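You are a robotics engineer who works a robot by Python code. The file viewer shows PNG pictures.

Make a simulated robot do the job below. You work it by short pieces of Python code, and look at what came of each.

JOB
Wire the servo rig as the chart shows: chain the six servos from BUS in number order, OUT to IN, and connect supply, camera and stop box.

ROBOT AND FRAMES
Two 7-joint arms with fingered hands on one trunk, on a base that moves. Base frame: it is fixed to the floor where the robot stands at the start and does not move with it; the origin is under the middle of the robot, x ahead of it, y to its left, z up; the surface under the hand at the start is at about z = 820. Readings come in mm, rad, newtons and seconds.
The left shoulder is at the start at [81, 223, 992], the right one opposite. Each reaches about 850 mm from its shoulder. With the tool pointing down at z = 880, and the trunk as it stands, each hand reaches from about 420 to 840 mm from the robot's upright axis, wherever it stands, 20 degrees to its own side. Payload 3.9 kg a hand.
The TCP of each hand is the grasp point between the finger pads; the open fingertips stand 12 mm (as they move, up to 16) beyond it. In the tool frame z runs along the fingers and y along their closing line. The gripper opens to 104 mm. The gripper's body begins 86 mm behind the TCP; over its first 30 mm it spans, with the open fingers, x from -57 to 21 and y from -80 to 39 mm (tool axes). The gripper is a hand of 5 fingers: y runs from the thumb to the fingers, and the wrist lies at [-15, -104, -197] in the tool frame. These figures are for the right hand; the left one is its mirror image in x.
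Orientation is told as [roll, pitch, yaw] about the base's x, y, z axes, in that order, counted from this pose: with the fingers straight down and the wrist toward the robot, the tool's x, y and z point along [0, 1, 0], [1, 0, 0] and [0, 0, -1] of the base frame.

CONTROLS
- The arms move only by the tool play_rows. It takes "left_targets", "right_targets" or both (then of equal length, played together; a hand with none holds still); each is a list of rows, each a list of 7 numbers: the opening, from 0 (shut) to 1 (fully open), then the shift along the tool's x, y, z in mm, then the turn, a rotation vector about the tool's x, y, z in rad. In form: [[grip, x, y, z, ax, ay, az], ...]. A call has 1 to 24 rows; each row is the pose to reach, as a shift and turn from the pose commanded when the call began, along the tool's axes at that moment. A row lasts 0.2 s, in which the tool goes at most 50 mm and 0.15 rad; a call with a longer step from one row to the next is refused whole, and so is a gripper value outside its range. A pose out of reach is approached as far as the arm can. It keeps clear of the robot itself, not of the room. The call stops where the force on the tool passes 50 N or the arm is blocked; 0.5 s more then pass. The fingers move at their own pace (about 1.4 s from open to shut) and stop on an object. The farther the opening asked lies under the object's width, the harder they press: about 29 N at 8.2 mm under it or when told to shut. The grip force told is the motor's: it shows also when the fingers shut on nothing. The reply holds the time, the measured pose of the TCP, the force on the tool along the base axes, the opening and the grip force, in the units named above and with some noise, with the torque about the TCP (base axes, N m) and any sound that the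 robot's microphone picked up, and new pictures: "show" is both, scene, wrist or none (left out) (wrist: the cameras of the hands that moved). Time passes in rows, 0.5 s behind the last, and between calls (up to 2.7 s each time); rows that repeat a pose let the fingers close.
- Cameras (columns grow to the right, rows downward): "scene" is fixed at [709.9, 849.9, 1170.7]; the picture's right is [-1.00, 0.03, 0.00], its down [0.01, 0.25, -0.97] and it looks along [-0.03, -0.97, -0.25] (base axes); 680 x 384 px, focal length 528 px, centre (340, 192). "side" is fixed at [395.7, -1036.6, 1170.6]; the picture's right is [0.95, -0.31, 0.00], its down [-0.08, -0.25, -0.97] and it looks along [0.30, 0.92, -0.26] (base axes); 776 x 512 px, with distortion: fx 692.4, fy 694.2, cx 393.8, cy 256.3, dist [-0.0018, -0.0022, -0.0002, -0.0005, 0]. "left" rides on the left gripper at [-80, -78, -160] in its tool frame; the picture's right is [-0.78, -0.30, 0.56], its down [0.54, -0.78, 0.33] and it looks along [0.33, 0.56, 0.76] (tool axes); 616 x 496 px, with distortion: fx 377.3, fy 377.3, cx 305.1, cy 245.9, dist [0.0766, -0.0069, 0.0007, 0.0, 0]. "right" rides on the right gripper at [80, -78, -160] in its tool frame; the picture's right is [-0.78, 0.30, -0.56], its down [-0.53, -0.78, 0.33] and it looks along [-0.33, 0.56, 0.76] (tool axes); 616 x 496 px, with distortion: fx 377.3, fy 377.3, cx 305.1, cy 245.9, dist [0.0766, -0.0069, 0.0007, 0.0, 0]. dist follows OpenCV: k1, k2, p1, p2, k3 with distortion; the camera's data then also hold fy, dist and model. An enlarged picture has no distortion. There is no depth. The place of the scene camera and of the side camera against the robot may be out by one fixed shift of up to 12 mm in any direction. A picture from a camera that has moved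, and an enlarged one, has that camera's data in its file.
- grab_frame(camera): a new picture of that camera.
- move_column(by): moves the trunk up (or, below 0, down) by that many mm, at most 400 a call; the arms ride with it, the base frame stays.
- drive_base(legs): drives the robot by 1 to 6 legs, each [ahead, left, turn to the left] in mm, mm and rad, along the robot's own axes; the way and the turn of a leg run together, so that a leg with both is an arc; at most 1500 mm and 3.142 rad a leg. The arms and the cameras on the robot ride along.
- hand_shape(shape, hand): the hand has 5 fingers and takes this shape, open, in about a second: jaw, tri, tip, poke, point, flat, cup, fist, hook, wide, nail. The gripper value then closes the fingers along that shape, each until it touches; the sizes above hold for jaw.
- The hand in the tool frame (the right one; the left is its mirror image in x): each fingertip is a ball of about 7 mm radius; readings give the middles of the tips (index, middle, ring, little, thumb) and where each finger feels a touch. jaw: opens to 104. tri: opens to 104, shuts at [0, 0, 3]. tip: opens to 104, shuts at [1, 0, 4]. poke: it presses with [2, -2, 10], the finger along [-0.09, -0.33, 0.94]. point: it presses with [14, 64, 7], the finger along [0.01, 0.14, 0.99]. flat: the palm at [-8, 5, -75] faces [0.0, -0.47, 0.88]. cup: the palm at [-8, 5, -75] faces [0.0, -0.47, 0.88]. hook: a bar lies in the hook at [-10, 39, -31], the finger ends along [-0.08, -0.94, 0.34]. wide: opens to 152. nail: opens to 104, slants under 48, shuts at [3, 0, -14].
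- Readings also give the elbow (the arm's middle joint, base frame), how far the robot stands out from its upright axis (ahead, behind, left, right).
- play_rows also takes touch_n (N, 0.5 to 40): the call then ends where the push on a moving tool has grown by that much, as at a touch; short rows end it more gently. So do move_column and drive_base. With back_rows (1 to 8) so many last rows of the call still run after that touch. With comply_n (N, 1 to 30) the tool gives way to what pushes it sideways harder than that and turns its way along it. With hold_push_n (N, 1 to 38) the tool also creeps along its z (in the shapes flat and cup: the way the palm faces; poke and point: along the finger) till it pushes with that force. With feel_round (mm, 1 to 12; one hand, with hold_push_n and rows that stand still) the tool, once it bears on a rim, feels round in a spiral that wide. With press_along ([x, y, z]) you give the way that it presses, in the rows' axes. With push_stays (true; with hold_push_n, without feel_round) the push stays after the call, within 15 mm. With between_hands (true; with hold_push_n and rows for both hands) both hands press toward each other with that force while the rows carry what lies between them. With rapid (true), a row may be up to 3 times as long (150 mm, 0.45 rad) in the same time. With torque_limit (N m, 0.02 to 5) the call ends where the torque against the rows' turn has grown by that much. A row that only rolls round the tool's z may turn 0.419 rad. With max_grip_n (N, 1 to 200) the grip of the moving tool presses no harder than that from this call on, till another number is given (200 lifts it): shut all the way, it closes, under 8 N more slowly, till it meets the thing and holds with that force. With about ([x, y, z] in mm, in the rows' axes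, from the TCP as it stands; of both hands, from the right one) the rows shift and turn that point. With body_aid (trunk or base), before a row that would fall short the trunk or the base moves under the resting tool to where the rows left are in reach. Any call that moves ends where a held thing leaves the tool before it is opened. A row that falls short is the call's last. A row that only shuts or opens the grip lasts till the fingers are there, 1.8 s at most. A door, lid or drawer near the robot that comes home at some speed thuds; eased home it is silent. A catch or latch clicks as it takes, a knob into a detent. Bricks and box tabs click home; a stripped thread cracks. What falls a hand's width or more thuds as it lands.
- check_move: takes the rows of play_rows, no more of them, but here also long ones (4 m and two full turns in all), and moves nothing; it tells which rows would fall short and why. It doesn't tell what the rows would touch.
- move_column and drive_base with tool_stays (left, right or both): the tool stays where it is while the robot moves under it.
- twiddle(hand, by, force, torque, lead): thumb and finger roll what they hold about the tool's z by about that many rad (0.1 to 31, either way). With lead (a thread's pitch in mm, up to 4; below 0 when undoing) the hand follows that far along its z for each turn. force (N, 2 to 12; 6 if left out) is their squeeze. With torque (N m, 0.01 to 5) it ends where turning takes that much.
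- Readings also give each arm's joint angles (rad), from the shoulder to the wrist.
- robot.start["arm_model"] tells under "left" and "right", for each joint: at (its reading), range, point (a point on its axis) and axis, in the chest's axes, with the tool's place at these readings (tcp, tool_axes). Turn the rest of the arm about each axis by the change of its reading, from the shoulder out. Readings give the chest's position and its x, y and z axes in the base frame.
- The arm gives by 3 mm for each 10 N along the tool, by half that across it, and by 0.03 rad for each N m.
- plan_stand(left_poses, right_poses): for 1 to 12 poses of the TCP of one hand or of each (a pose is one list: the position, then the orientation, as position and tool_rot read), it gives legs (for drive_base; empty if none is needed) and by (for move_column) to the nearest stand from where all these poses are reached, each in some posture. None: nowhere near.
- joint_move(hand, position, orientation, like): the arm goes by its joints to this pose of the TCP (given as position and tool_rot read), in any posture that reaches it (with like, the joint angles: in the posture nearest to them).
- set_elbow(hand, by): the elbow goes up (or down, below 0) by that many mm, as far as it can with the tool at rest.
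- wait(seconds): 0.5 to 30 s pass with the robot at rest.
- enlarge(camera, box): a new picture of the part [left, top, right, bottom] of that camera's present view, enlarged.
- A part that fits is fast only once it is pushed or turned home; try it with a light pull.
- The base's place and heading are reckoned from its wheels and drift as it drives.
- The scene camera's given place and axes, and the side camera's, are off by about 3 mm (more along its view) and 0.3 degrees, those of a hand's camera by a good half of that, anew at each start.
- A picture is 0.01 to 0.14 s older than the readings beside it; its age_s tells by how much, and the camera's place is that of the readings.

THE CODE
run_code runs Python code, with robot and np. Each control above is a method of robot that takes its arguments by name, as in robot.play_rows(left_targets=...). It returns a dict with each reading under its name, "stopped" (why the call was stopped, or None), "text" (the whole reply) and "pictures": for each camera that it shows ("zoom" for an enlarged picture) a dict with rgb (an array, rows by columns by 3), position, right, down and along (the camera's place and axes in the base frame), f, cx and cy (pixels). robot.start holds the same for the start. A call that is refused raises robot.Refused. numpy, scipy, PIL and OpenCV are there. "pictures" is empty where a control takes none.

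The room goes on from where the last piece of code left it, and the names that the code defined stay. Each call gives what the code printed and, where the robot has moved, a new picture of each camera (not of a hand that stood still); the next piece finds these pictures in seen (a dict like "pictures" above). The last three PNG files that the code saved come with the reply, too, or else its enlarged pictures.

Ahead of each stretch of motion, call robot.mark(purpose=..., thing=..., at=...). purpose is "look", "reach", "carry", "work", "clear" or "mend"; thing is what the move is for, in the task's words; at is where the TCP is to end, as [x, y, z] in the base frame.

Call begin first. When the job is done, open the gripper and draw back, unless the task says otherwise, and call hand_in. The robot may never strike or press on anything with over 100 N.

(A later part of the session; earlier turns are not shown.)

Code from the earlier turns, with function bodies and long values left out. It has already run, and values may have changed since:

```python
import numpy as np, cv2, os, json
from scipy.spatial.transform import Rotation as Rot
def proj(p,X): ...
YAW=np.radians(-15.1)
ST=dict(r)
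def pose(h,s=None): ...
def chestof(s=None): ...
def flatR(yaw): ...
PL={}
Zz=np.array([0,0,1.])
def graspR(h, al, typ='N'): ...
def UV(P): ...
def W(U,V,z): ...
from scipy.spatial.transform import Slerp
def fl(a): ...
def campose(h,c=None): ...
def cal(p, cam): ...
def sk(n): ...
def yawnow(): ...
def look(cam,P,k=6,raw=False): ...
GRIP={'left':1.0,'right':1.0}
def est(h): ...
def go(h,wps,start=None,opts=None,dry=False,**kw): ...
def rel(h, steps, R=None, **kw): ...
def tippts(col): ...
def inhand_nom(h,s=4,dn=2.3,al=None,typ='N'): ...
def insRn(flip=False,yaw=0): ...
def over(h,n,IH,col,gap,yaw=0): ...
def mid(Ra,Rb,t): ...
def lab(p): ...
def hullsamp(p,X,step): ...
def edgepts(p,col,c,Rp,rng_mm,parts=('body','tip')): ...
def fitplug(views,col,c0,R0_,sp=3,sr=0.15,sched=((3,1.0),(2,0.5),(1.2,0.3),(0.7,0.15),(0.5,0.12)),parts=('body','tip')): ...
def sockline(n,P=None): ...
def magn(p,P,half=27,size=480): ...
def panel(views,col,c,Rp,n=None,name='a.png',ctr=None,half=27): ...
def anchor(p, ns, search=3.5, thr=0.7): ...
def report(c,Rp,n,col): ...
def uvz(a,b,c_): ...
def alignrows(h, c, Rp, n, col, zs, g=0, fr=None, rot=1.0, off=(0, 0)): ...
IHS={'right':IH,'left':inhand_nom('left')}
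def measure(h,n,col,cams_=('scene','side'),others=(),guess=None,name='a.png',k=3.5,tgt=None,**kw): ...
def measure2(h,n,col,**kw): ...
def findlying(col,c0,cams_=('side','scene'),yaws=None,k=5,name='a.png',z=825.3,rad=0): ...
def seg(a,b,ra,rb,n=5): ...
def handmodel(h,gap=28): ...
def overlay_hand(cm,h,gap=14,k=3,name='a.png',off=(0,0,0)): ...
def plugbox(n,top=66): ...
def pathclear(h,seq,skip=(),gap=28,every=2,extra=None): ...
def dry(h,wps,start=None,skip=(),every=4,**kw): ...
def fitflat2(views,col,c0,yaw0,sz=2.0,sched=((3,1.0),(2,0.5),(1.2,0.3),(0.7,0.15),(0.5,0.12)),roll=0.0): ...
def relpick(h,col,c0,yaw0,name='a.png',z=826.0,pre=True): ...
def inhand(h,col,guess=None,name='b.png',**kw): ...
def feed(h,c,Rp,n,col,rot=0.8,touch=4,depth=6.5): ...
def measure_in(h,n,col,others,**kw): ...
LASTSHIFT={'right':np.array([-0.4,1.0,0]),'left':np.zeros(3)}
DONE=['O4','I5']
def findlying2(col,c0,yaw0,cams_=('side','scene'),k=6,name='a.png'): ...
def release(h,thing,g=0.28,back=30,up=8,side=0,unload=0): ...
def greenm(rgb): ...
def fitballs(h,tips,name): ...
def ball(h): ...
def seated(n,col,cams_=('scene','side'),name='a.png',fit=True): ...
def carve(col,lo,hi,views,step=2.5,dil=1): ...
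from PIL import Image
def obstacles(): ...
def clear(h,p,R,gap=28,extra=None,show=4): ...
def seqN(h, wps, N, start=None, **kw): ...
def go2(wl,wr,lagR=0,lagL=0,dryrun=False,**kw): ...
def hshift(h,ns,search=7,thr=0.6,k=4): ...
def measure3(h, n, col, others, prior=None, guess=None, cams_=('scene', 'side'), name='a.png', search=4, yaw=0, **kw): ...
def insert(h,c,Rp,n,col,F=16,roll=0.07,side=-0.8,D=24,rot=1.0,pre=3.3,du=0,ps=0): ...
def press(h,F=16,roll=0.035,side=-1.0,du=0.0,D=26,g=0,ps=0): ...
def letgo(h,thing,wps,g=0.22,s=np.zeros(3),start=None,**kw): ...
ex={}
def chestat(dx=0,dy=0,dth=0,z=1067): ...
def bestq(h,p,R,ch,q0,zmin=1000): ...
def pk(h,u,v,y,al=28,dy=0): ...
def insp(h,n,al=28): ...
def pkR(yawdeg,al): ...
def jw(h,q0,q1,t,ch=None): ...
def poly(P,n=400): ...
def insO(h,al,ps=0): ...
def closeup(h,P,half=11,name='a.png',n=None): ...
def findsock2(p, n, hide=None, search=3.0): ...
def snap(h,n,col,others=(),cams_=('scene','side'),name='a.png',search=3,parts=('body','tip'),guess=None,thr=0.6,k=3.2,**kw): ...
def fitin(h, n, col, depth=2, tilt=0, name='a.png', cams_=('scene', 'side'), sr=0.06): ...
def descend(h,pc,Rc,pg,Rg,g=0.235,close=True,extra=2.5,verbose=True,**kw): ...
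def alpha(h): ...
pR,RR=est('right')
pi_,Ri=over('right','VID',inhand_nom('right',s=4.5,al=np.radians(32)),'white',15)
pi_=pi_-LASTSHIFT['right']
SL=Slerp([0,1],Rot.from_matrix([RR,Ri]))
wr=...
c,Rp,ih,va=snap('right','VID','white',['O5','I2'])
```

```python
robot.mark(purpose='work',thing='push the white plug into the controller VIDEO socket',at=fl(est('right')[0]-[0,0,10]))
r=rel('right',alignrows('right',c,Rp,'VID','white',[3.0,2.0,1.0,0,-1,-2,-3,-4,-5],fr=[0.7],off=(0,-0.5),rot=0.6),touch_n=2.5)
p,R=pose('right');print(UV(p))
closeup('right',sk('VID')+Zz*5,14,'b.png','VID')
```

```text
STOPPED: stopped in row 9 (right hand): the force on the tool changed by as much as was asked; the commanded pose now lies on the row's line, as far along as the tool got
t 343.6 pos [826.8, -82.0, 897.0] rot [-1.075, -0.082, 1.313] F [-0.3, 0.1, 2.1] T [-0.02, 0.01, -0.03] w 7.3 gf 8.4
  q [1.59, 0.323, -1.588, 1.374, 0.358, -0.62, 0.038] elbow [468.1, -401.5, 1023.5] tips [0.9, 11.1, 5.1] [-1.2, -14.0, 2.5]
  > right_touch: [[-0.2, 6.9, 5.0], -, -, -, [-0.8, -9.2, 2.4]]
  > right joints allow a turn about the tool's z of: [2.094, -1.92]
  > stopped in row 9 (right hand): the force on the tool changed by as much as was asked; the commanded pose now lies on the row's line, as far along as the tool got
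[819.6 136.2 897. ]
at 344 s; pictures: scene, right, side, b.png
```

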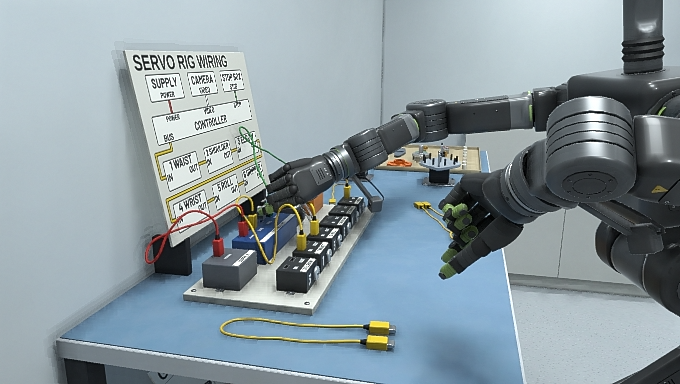

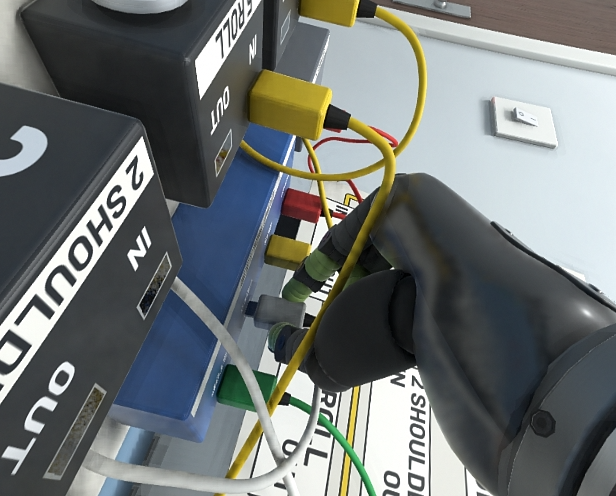

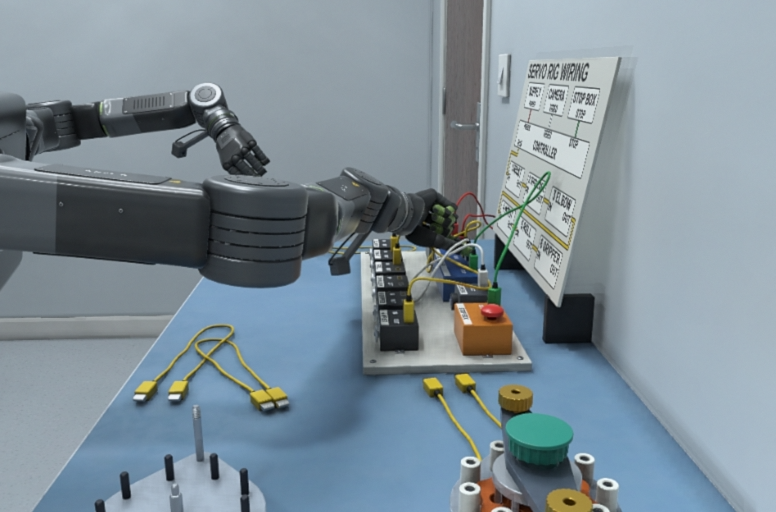

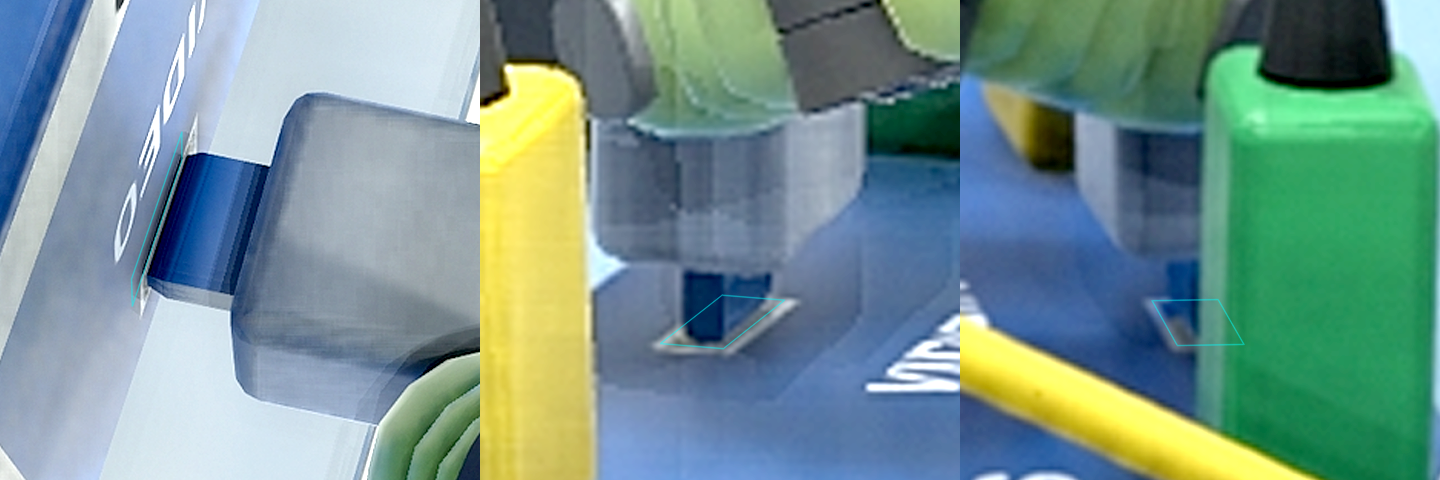

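```python
def hp(h,F,d,n=6,still=1,g=0,rv=None,**kw):
    R=campose(h)[1];d=np.array(d,float);rv=np.zeros(3) if rv is None else rv
    st=[(g,d*i/n,rv*i/n) for i in range(1,n+1)]+[(g,d,rv)]*still
    r=rel(h,st,R=R,hold_push_n=F,press_along=fl(R.T@-Zz),**kw);print('UVz',UV(pose(h)[0]));return r
r=hp('right',4.5,uvz(2.2,-1.0,0),n=4,still=1)
closeup('right',sk('VID')+Zz*8,18,'b.png','VID')
```

```text
t 345.1 pos [828.4, -82.1, 896.8] rot [-1.077, -0.083, 1.315] F [0.0, 1.6, 2.6] T [0.01, 0.0, 0.03] w 6.4 gf 12.1
  q [1.587, 0.323, -1.588, 1.367, 0.354, -0.611, 0.038] elbow [468.8, -402.3, 1021.6] tips [0.9, 11.1, 5.1] [-1.9, -13.7, 3.5]
  > right_touch: [[0.1, 6.9, 5.4], -, -, -, [-0.9, -8.2, 3.6]]
  > right joints allow a turn about the tool's z of: [2.094, -1.745]
UVz [821.2 136.5 896.8]
at 345 s; pictures: scene, side, b.png
```

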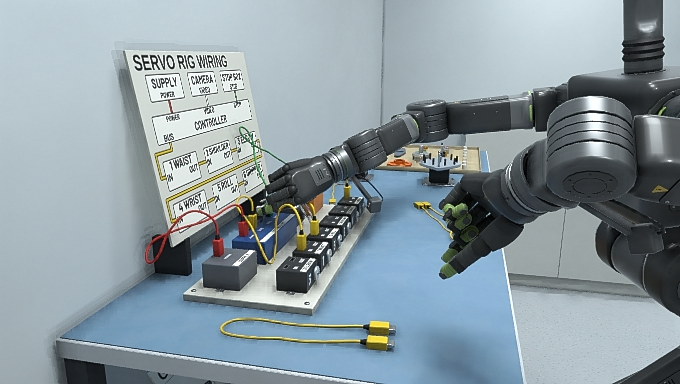

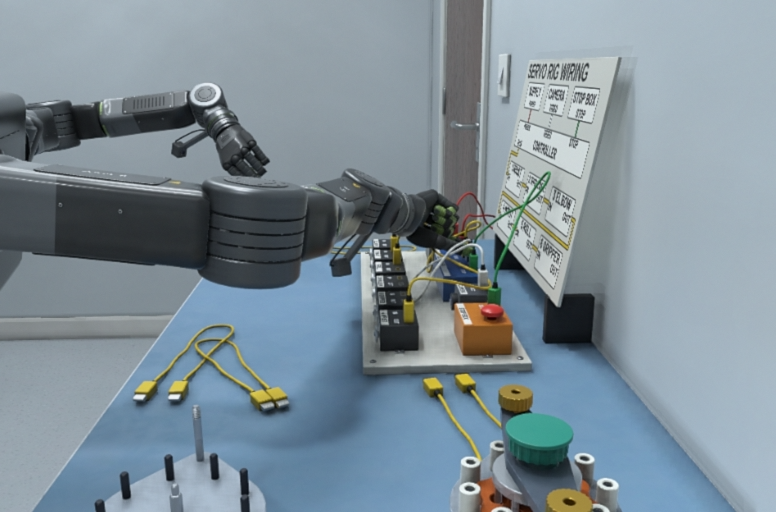

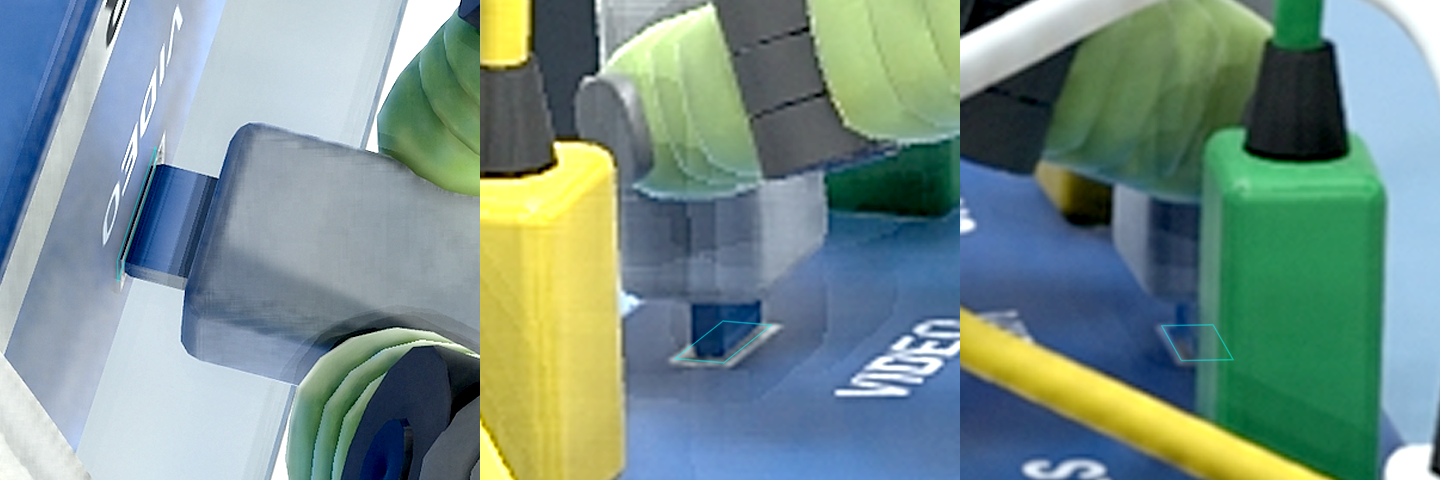

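```python
r=hp('right',13,uvz(0.6,-4.0,0),n=6,still=3)
closeup('right',sk('VID')+Zz*12,22,'b.png','VID')
```

```text
t 347.2 pos [827.8, -85.6, 884.8] rot [-1.082, -0.088, 1.318] F [0.2, 2.4, 6.7] T [0.07, 0.01, 0.02] w 5.9 gf 11.8
  q [1.555, 0.33, -1.578, 1.363, 0.314, -0.595, 0.049] elbow [467.3, -405.7, 1014.2] tips [1.7, 9.9, 3.9] [-1.6, -9.0, 2.4]
  > right_mean force: [0.03, 2.82, 5.02]
  > right_touch: [[0.8, 10.3, 3.6], -, -, -, [-2.5, -6.3, 1.1]]
  > right joints allow a turn about the tool's z of: [2.094, -1.92]
  > heard: snap
UVz [821.5 133.  884.8]
at 347 s; pictures: scene, right, side, b.png
```

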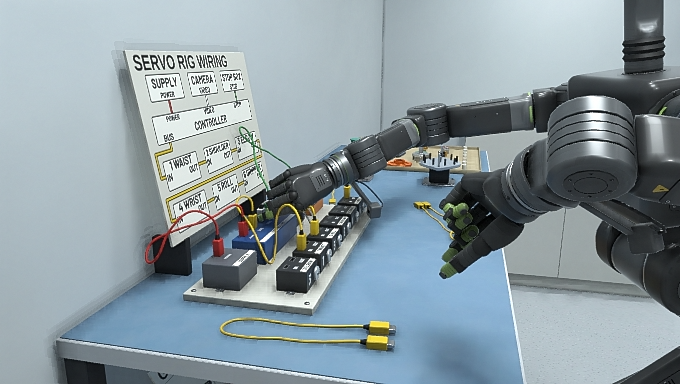

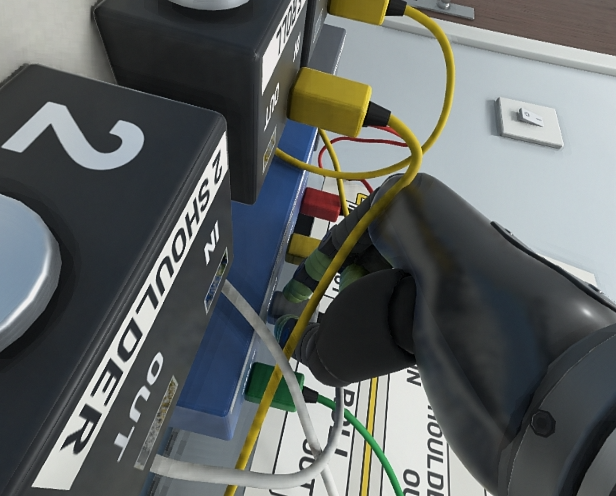

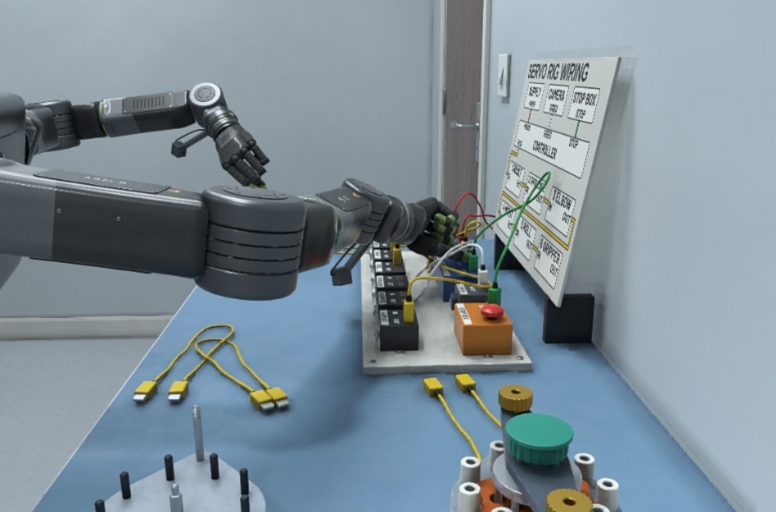

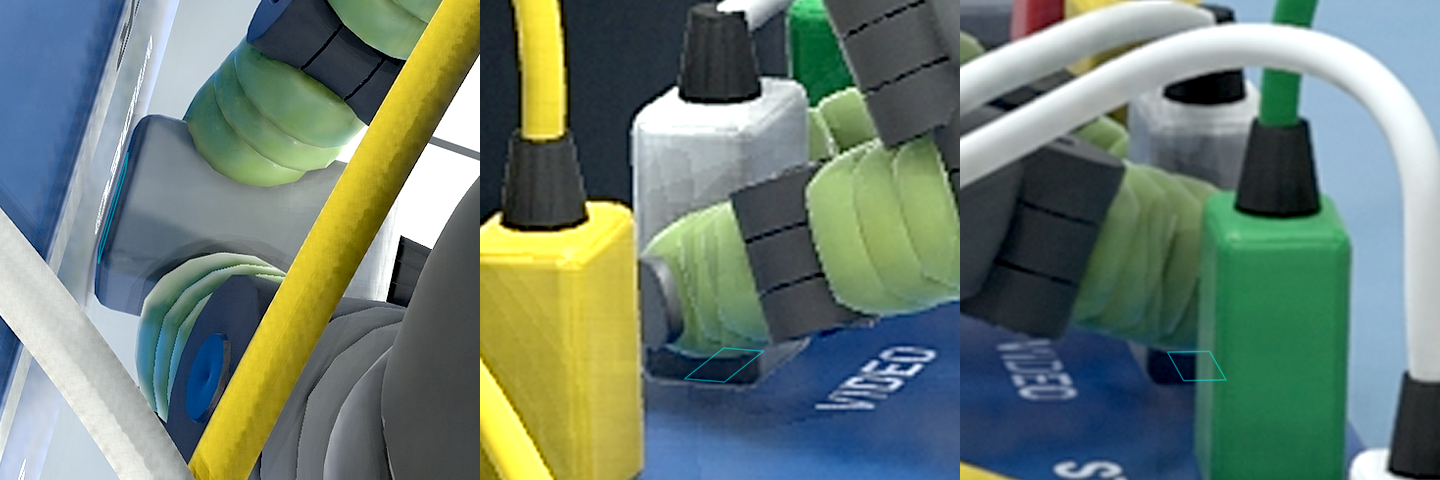

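```python
a=look('side',W(500,-130,824),3.5);Image.fromarray(a['rgb']).save('a.png')
a=look('side',W(555,-211,824),6);Image.fromarray(a['rgb']).save('b.png')
a=look('scene',W(555,-211,824),6);Image.fromarray(a['rgb']).save('c.png')
print({k:(UV(v[:3]).round(1),round(np.degrees(v[3]-YAW),1)) for k,v in PL.items()})
```

```text
{'A1': (array([561.8, 391.8, 824.3]), np.float64(185.3)), 'A2': (array([558.5, 428.3, 826.4]), np.float64(185.3)), 'B1': (array([565.5, 243.5, 823.1]), np.float64(186.7)), 'B2': (array([444.3, 359.6, 824.1]), np.float64(164.0)), 'G1': (array([564.9, 258.7, 824.1]), np.float64(-71.0)), 'G2': (array([574.8, 181.8, 823.8]), np.float64(171.7)), 'R1': (array([575.8, -79.2, 823.8]), np.float64(-108.8)), 'R2': (array([612.8,  90.5, 823.8]), np.float64(-118.1)), 'C1': (array([ 561.8, -210.7,  825.6]), np.float64(-64.3)), 'C2': (array([ 527.6, -226.4,  825.9]), np.float64(-65.0)), 'D1': (array([ 457.3, -186.6,  828.2]), np.float64(-89.6)), 'D2': (array([ 422.1, -185.6,  827.1]), np.float64(-96.5)), 'E1': (array([ 737.6, -193.4,  825.3]), np.float64(109.3)), 'E2': (array([ 775.3, -186.1,  825.3]), np.float64(102.6)), 'F1': (array([ 880.6, -186.9,  824.6]), np.float64(94.1)), 'F2': (array([ 929.1, -160.6,  823.4]), np.float64(20.9)), 'W1': (array([ 611.8, -271.4,  823.8]), np.float64(-8.9)), 'W2': (array([ 651.1, -108.3,  824. ]), np.float64(-95.7)), 'Wa': (array([556.2, 104. , 824. ]), np.float64(-161.9)), 'Wb': (array([569.2, 124.1, 825. ]), np.float64(-139.8))}
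at 347 s; pictures: a.png, b.png, c.png
```

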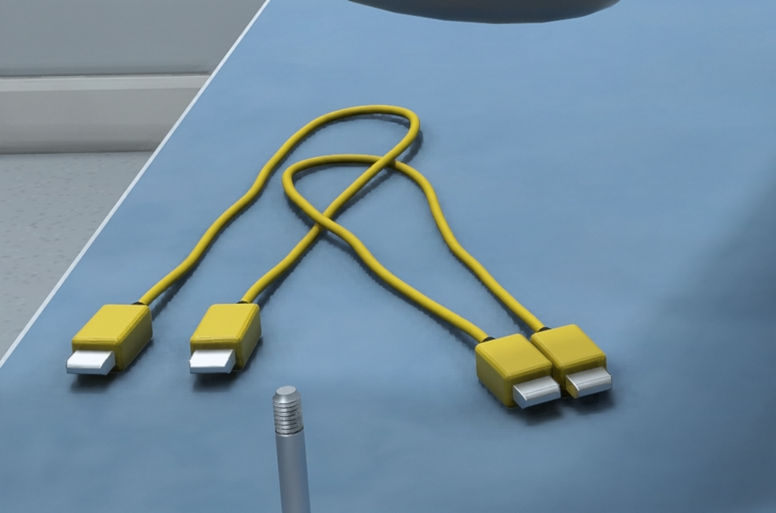

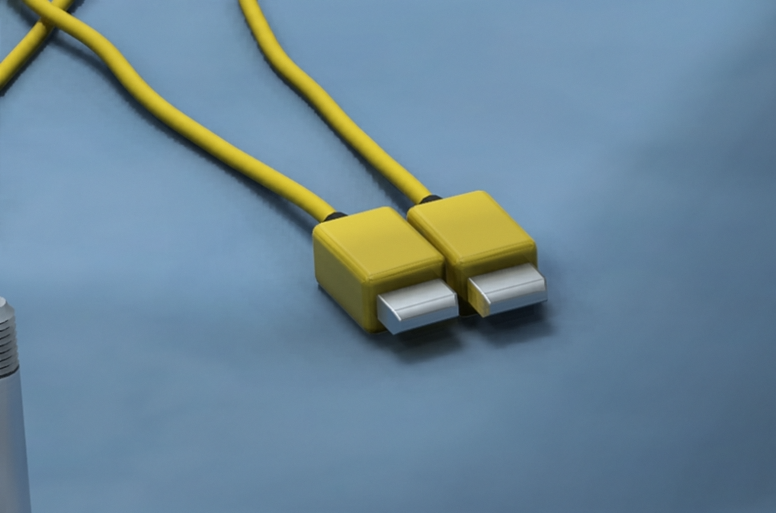

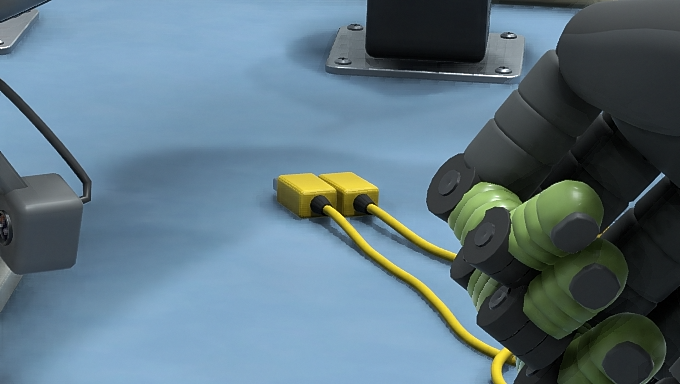

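```python
PL['C1']=findlying2('yellow',W(562,-211,823.8),YAW+np.radians(-65),name='a.png')
PL['C2']=findlying2('yellow',W(547,-218.5,823.8),YAW+np.radians(-65),name='b.png')
PL['D1']=findlying2('yellow',W(457,-190,823.8),YAW+np.radians(-90),cams_=('side',),name='c.png')
```

```text
plug [ 486.3  -349.64  823.88] UV [ 560.6 -210.9  823.9] yaw -81.9 rel rig -66.8 (0.22, [47, 46])
plug [ 476.83 -351.31  823.93] UV [ 551.9 -215.   823.9] yaw -84.1 rel rig -69.0 (0.11, [74, 55])
plug [ 395.24 -303.    825.29] UV [ 460.5 -189.6  825.3] yaw -105.4 rel rig -90.3 (0.05, [96])
at 347 s; pictures: a.png, b.png, c.png
```

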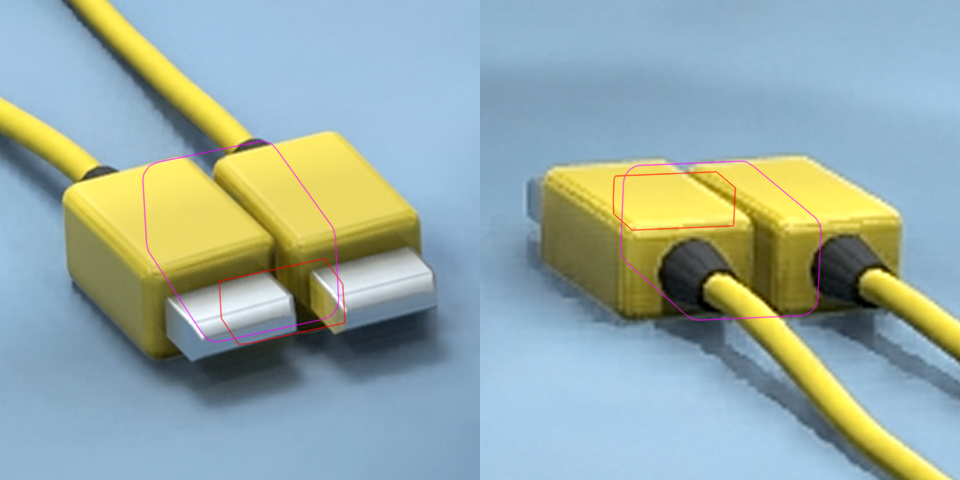

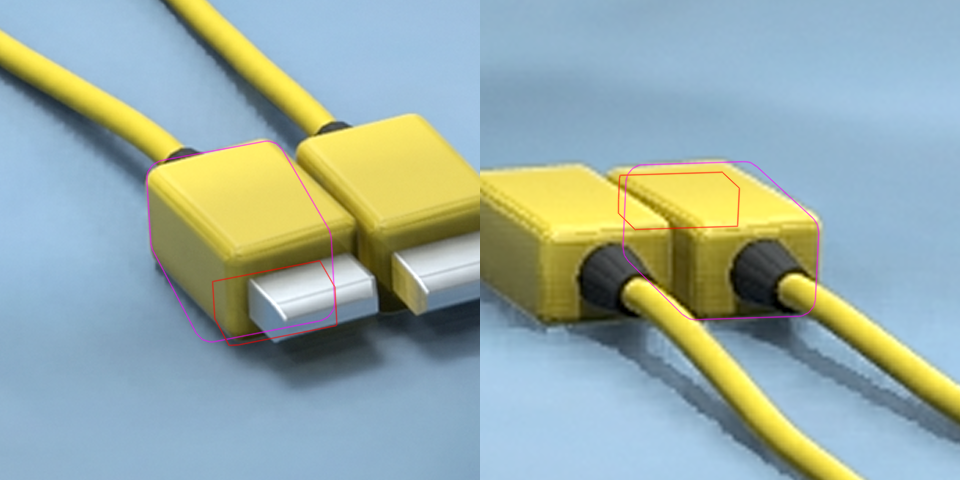

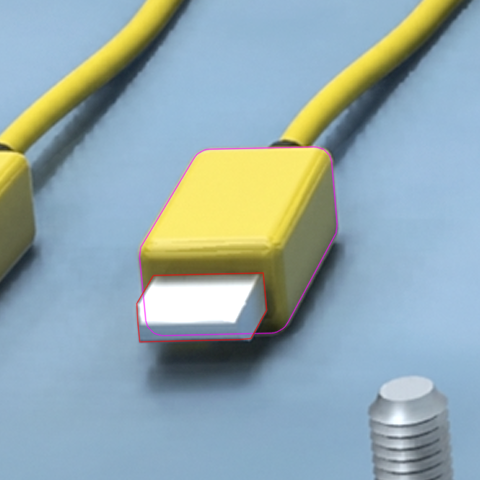

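```python
def fl2(col,c0,yaw0,name,cams_=('side','scene')):
    vs=[look(cm,c0,6 if cm in('side','scene') else 3.5) for cm in cams_]
    c,yw,e=fitflat2(vs,col,np.array(c0,float),yaw0,sz=1,sched=((2,0.6),(1.2,0.3),(0.7,0.15),(0.5,0.12)))
    print('plug',c,'UV',UV(c),'rel rig',round(np.degrees(yw-YAW),1),e);panel(vs,col,c,flatR(yw),None,name,ctr=c);return np.array([*c,yw])
PL['C1']=fl2('yellow',W(568.5,-208,823.8),YAW+np.radians(-62),'a.png')
PL['C2']=fl2('yellow',W(553.5,-215.5,823.8),YAW+np.radians(-61),'b.png')
```

```text
plug [ 494.89 -349.89  823.9 ] UV [ 569.  -208.9  823.9] rel rig -62.9 (0.09, [94, 57])
plug [ 478.26 -351.37  823.93] UV [ 553.3 -214.6  823.9] rel rig -59.3 (0.09, [114, 51])
at 347 s; pictures: a.png, b.png
```

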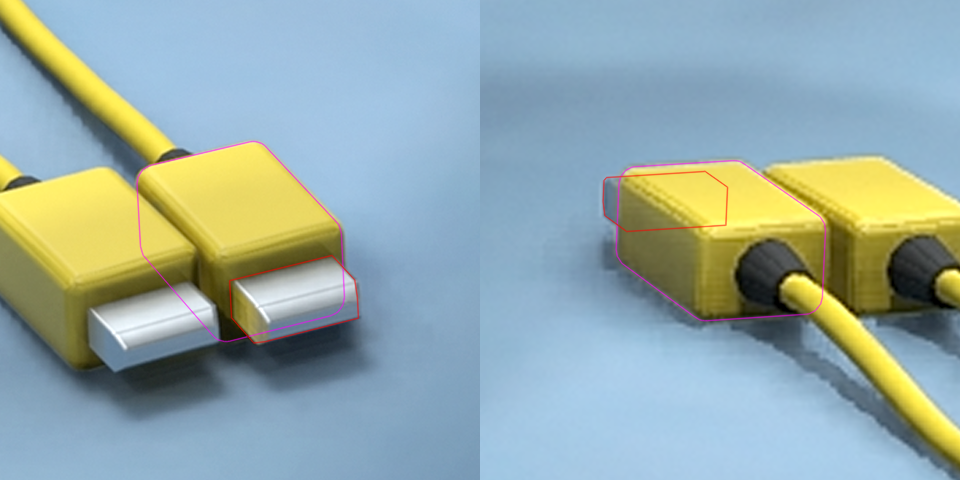

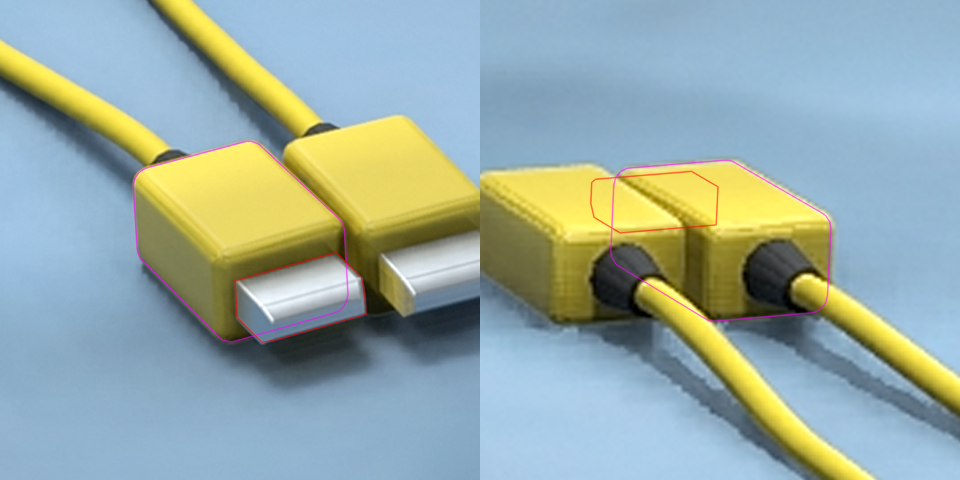

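```python
ALY=np.radians(27)
ywC=YAW+np.radians(-60);a_=flatR(ywC)[:,0];w_=flatR(ywC)[:,1]
bk=lambda k,d: PL[k][:3]-flatR(PL[k][3])[:,0]*(13+d)
th=(bk('C1',15)+bk('C2',15))/2;th[2]=826.2;print(UV(th))
Rg=flatR(ywC)@graspR('right',ALY);TH=np.array([0.3,-21.8,4.6])
pS=th-Rg@TH+[0,0,2]
print('clear',clear('right',pS,Rg,28,ex))
p0,R0_=est('right');s=uvz(0,3,5)
SL=Slerp([0,1],Rot.from_matrix([R0_,Rg]))
wr=[(p0+s+uvz(-16,0,8),R0_,0.22),(p0+s+uvz(-60,-6,34),R0_,0.24),(p0+s+uvz(-120,-30,75),SL(0.08).as_matrix(),0.27),(W(600,-60,985),SL(0.55).as_matrix(),0.27),(pS+uvz(5,10,75),SL(0.97).as_matrix(),0.27),(pS+uvz(0,0,24),Rg,0.27)]
GRIP['right']=0.22
seq=dry('right',wr,start=(p0+s,R0_),v=36,w=0.135,every=2)
```

```text
[ 547.6 -187.3  826.2]
clear [('table', 21.3, [-28, 24, -32]), ('plate', 96.2, [0, -46, -48]), ('servo4', 116.9, [0, -46, -48]), ('servo6', 125.4, [-15, -104, -197])]
24 rows; every row is in reach
0 [819. -80. 895.] [ 1.57  0.33 -1.58  1.39  0.33 -0.62  0.05] m 0.73 el [ 466. -401. 1018.] err 0.0 0.0
2 [768. -74. 925.] [ 1.62  0.39 -1.56  1.63  0.36 -0.79  0.07] m 0.8 el [ 462. -421. 1034.] err 0.0 0.0
4 [709. -82. 960.] [ 1.8   0.49 -1.61  1.83  0.7  -0.84 -0.1 ] m 0.68 el [ 450. -451. 1088.] err 0.0 0.0
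6 [ 672. -111.  970.] [ 1.97  0.59 -1.69  1.88  1.19 -0.78 -0.49] m 0.63 el [ 427. -480. 1133.] err 0.0 0.0
8 [ 640. -141.  974.] [ 2.05  0.66 -1.7   1.86  1.63 -0.88 -0.93] m 0.65 el [ 411. -497. 1152.] err 0.0 0.0
10 [ 609. -171.  978.] [ 2.08  0.68 -1.66  1.82  1.89 -1.11 -1.24] m 0.69 el [ 403. -505. 1158.] err 0.0 0.0
12 [ 578. -201.  977.] [ 2.1   0.68 -1.66  1.78  2.05 -1.34 -1.44] m 0.67 el [ 401. -505. 1162.] err 0.0 0.0
14 [ 550. -229.  969.] [ 2.1   0.67 -1.68  1.75  2.13 -1.54 -1.58] m 0.46 el [ 404. -501. 1164.] err 0.0 0.0
16 [ 524. -256.  953.] [ 2.09  0.64 -1.72  1.76  2.16 -1.71 -1.7 ] m 0.29 el [ 409. -494. 1162.] err 0.0 0.0
18 [ 499. -283.  934.] [ 2.06  0.62 -1.78  1.8   2.16 -1.85 -1.8 ] m 0.16 el [ 416. -487. 1155.] err 0.0 0.0
20 [ 474. -309.  914.] [ 2.03  0.59 -1.85  1.86  2.13 -1.97 -1.88] m 0.04 el [ 424. -480. 1146.] err 0.0 0.0
22 [ 460. -325.  866.] [ 1.93  0.57 -1.93  1.91  2.04 -1.97 -1.92] m 0.04 el [ 434. -474. 1120.] err 0.0 0.0
23 [ 458. -327.  856.] [ 1.91  0.56 -1.94  1.91  2.02 -1.96 -1.93] m 0.05 el [ 436. -473. 1114.] err 0.0 0.0
clear [('plugSTP', 4.9, 0, [1, -18, 5]), ('plugBUS', 10.0, 0, [1, 18, 6]), ('ctrl', 11.4, 0, [1, -18, 5]), ('plugI5', 18.0, 0, [8, 22, -85]), ('servo2', 38.2, 0, [85, -86, -171]), ('servo6', 41.6, 0, [85, -86, -171])]
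at 347 s; pictures: scene, side
```

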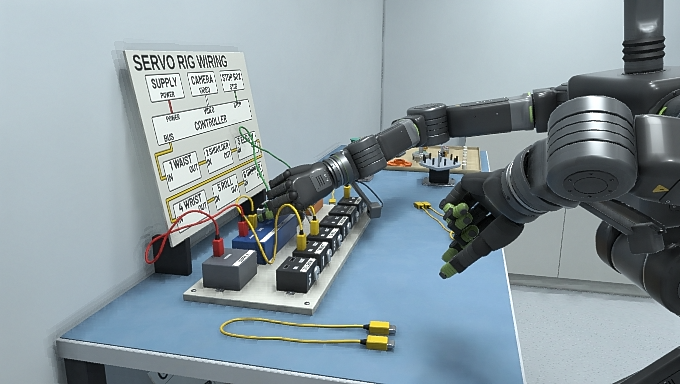

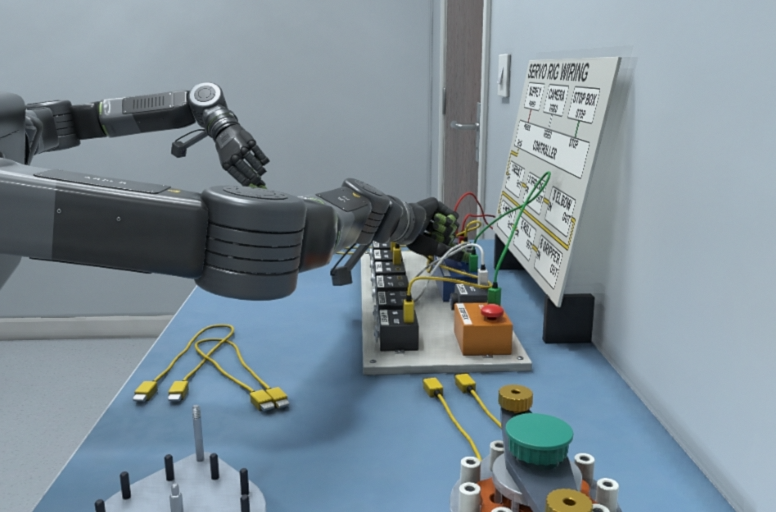

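```python
r=letgo('right','white plug in the controller',wr[:3],g=0.22,s=s,start=(p0,R0_),v=28,w=0.13)
DONE.append('VID');ex.update(plugbox('VID'))
seated('VID','white')
a=look('side',W(750,60,910),4);Image.fromarray(a['rgb']).save('c.png')
```

```text
t 349.6 pos [705.9, -78.6, 958.8] rot [-0.999, 0.046, 1.44] F [0.9, 0.1, 0.3] T [-0.04, -0.01, -0.04] w 27.6 gf 0.0
  q [1.785, 0.482, -1.583, 1.852, 0.688, -0.892, -0.099] elbow [453.3, -450.4, 1083.1] tips [0.6, 20.7, 4.5] [-0.1, -22.0, 3.1]
  > right joints allow a turn about the tool's z of: [2.793, -3.142]
VID gap under body -0.07 offset [-0.16 -0.56] (0.03, [103, 84])
at 350 s; pictures: scene, right, side, a.png, c.png
```

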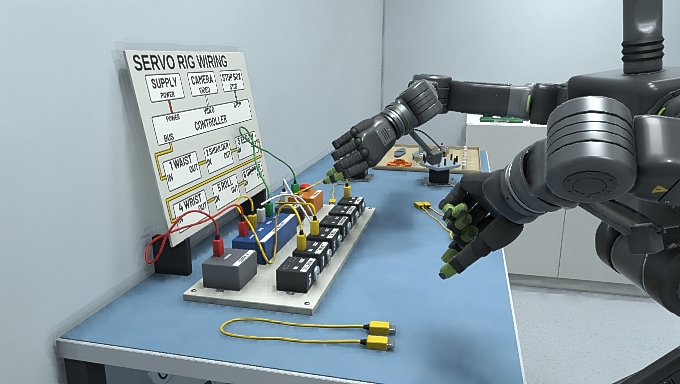

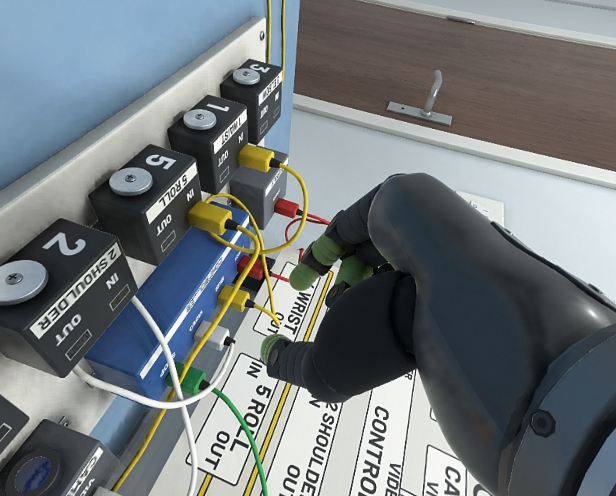

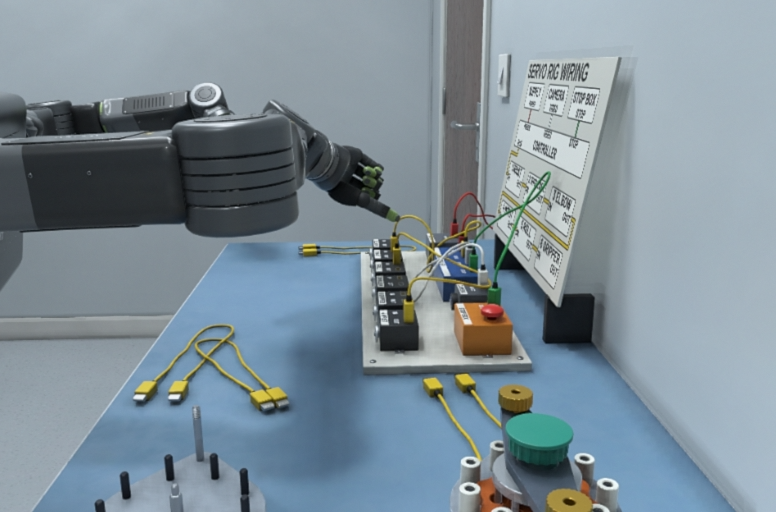

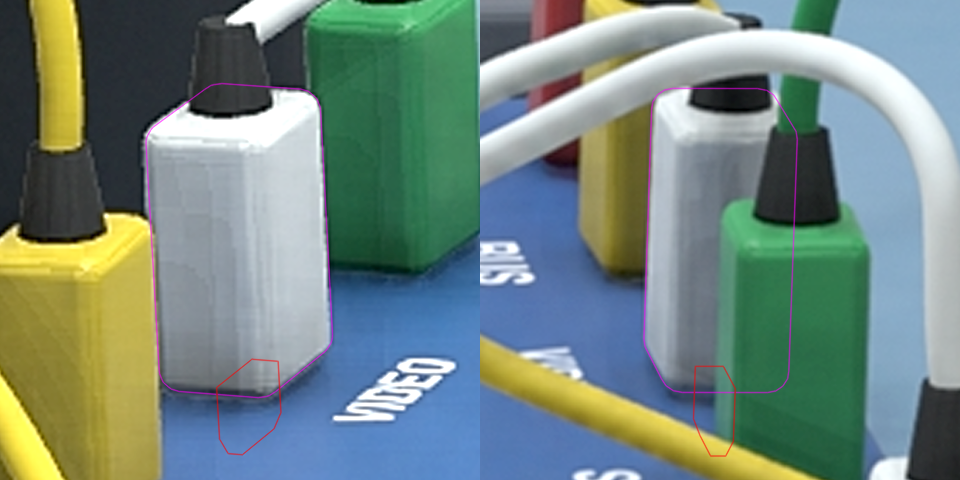

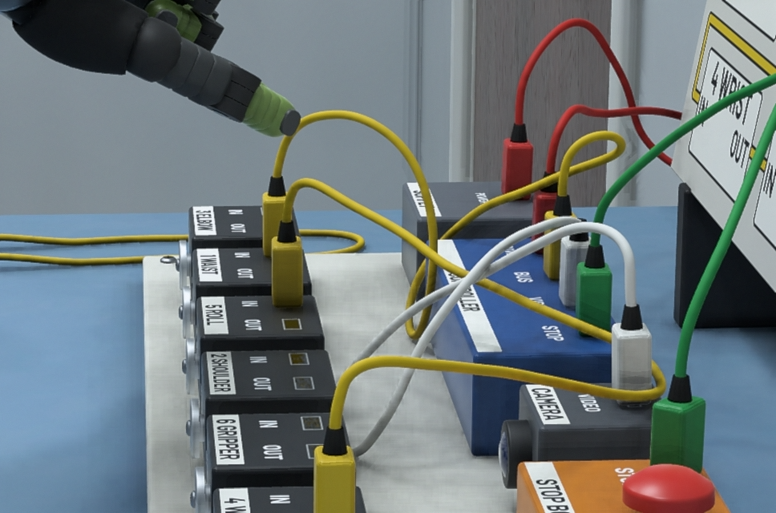

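```python
p0,R0_=est('right');SL=Slerp([0,1],Rot.from_matrix([R0_,Rg]))
wr=[(W(605,-50,975),SL(0.5).as_matrix(),0.27),(pS+uvz(5,10,75),SL(0.97).as_matrix(),0.27),(pS+uvz(0,0,24),Rg,0.27)]
ext=[(pS,Rg,0.27),(pS-w_*23,Rg,0.27),(pS-w_*12+a_*24,Rg,0.27)]
seq=dry('right',wr+ext,v=38,w=0.14,every=3)
print(bestq('right',pS,Rg,chestof(),[2.16,0.52,-2.31,1.93,2.15,-1.65,-2.07]))
```

```text
21 rows; every row is in reach
0 [700. -83. 961.] [ 1.8   0.5  -1.59  1.85  0.76 -0.87 -0.15] m 0.66 el [ 450. -453. 1091.] err 0.0 0.0
3 [ 656. -125.  966.] [ 1.99  0.62 -1.68  1.87  1.41 -0.84 -0.73] m 0.64 el [ 423. -487. 1138.] err 0.0 0.0
6 [ 608. -171.  970.] [ 2.05  0.67 -1.64  1.81  1.88 -1.14 -1.24] m 0.7 el [ 409. -501. 1152.] err 0.0 0.0
9 [ 563. -216.  963.] [ 2.06  0.66 -1.65  1.75  2.07 -1.48 -1.53] m 0.53 el [ 409. -498. 1157.] err 0.0 0.0
12 [ 521. -260.  943.] [ 2.05  0.63 -1.72  1.76  2.14 -1.75 -1.72] m 0.25 el [ 416. -490. 1154.] err 0.0 0.0
15 [ 480. -303.  916.] [ 2.01  0.59 -1.81  1.84  2.13 -1.96 -1.86] m 0.05 el [ 425. -481. 1143.] err 0.0 0.0
18 [ 452. -329.  832.] [ 1.85  0.57 -1.94  1.92  1.96 -1.93 -1.91] m 0.08 el [ 437. -476. 1097.] err 0.0 0.0
20 [ 453. -353.  832.] [ 1.86  0.64 -1.96  1.94  1.92 -1.94 -1.96] m 0.07 el [ 425. -495. 1098.] err 0.0 0.0
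clear [('table', 21.3, 19, [-28, 24, -32]), ('plugI5', 61.7, 0, [1, 21, 6]), ('servo2', 84.0, 2, [1, 21, 6]), ('servo5', 84.1, 0, [1, 21, 6]), ('servo6', 91.2, 4, [1, 21, 6]), ('plate', 98.6, 20, [0, -46, -48])]
(np.float64(0.2656871585704912), array([ 2.12,  0.41, -2.3 ,  1.9 ,  2.12, -1.66, -2.06]), array([ 440.35, -430.99, 1174.69]))
at 350 s; pictures: scene, side
```

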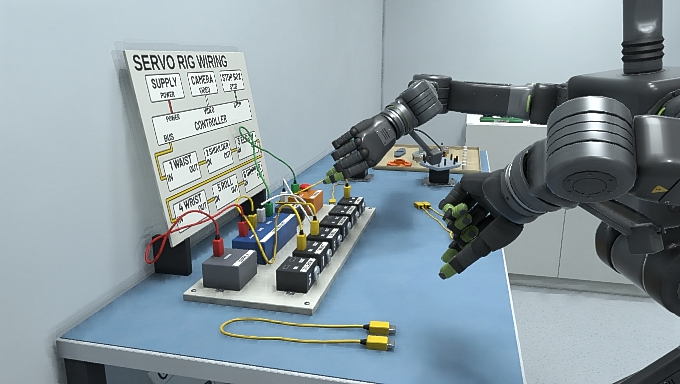

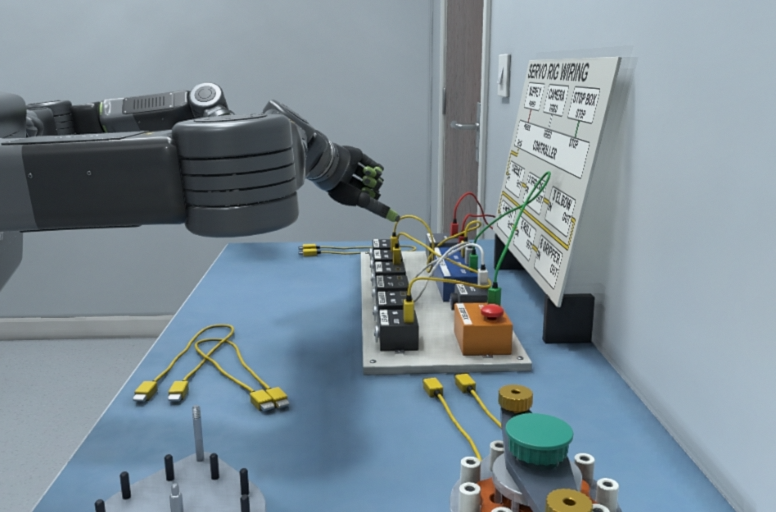

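```python
robot.mark(purpose='reach',thing='yellow cable for 1 OUT to 2 IN',at=fl(pS))
r=go('right',wr,v=36,w=0.13)
raw=look('right',PL['C2'][:3]+w_*8,3.5,raw=True);v=cal(raw,'right');pc,Rc=campose('right',raw)
ims=[]
for k in('C1','C2'):
    c_,y_,e=fitflat2([v],'yellow',PL[k][:3]+[0,0,1.5],PL[k][3],sz=0.5);print(k,c_,c_-PL[k][:3],np.degrees(y_-YAW),e);panel([v],'yellow',c_,flatR(y_),None,k+'.png',ctr=c_,half=34);PL[k+'h']=np.array([*c_,y_])
```

```text
t 354.5 pos [458.5, -328.8, 855.8] rot [0.471, 0.001, -2.881] F [0.0, -0.4, -0.4] T [0.02, -0.01, 0.02] w 27.6 gf 0.0
  q [2.077, 0.501, -2.14, 1.922, 2.094, -1.808, -2.0] elbow [436.9, -458.0, 1157.9] tips [0.6, 20.7, 4.5] [-0.1, -22.0, 3.1]
  > right joints allow a turn about the tool's z of: [2.269, -1.396]
C1 [ 493.02 -350.14  825.32] [-1.87 -0.25  1.42] -62.758050200488185 (0.05, [43])
C2 [ 472.72 -353.41  821.44] [-5.54 -2.04 -2.5 ] -58.945953914182 (0.09, [165])
at 354 s; pictures: scene, right, side, C1.png, C2.png
```

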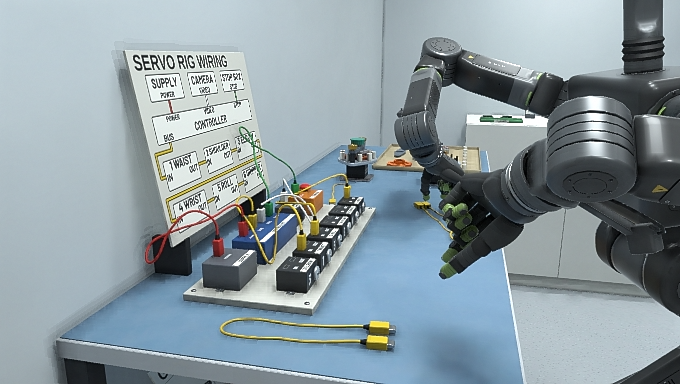

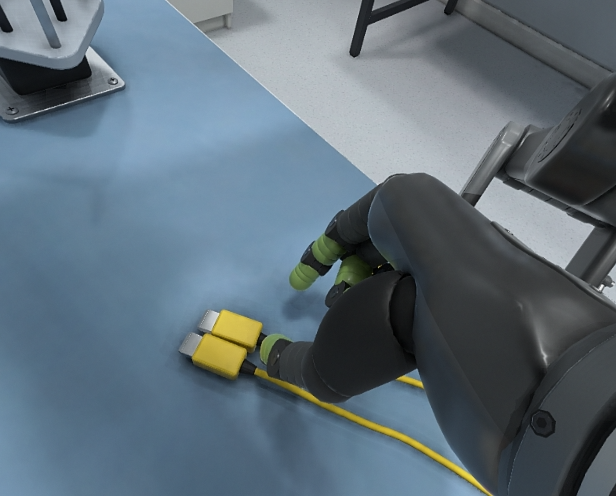

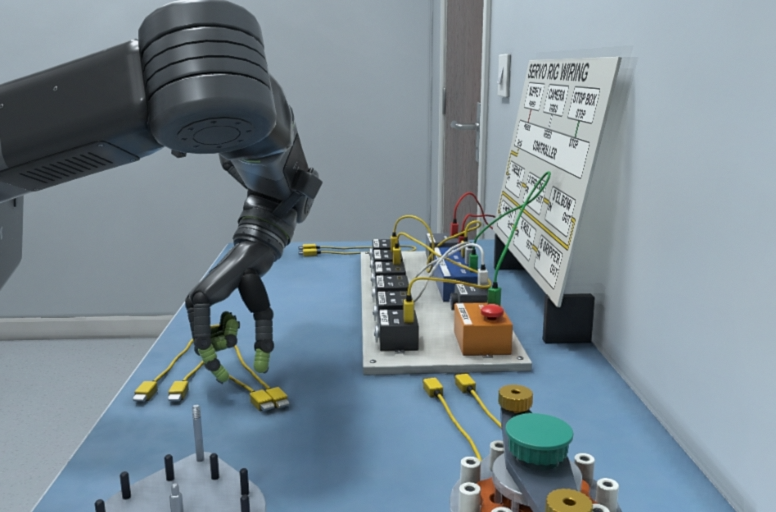

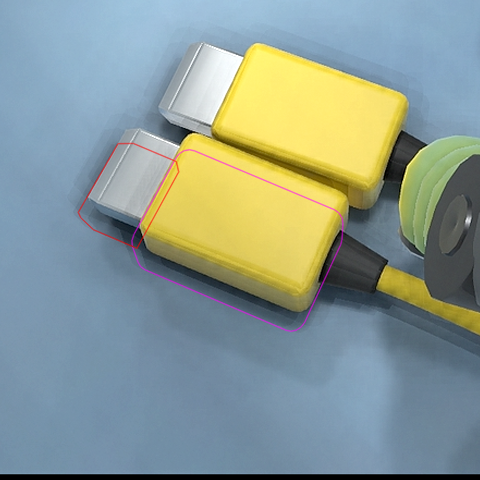

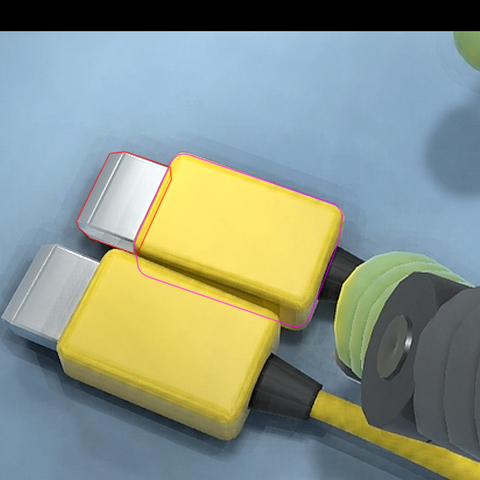

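```python
def alongray(v,c,z): 
    o=v['position'];return o+(c-o)*(z-o[2])/(c[2]-o[2])
for z in(824,825.3,826.5): print(z,PL['C2'][:3]-alongray(v,PL['C2h'][:3],z))
def showballs(h,pc,Rc,shifts,name='a.png',half=34,dz=12,cams_=('scene','side'),tips=None):
    ft=np.array(ST[h+'_fingertips']) if tips is None else tips
    B=[pc+Rc@(ft[0]+2.7*np.array([0,-0.5,0.86])),pc+Rc@(ft[4]+2.7*np.array([0,0.5,0.86]))];ims=[];b0=(B[0]+B[1])/2-Zz*dz
    for cm in cams_:
        q=look(cm,b0,6);m=magn(q,b0,half);im=m['rgb'].copy()
        for b,rad in zip(B,(6.6,7.6)):
            for sh,colr in zip(shifts,((255,0,0),(0,255,255))):
                u,v_=proj(m,b+np.array(sh));u2,v2=proj(m,b+np.array(sh)+rad*m['right']);cv2.circle(im,(int(u),int(v_)),int(abs(u2-u)),colr,1)
        ims.append(im)
    Image.fromarray(np.hstack(ims)).save(name);return B
sh=PL['C2'][:3]-alongray(v,PL['C2h'][:3],825.3)
B=showballs('right',pc,Rc,[(0,0,0),sh],half=40)
print(UV(B[1]+sh),UV(th))
```

```text
824 [ 4.8   1.46 -0.07]
825.3 [ 4.42  1.16 -1.37]
826.5 [ 4.07  0.89 -2.57]
[ 549.8 -187.7  850.1] [ 547.6 -187.3  826.2]
at 354 s; pictures: a.png
```

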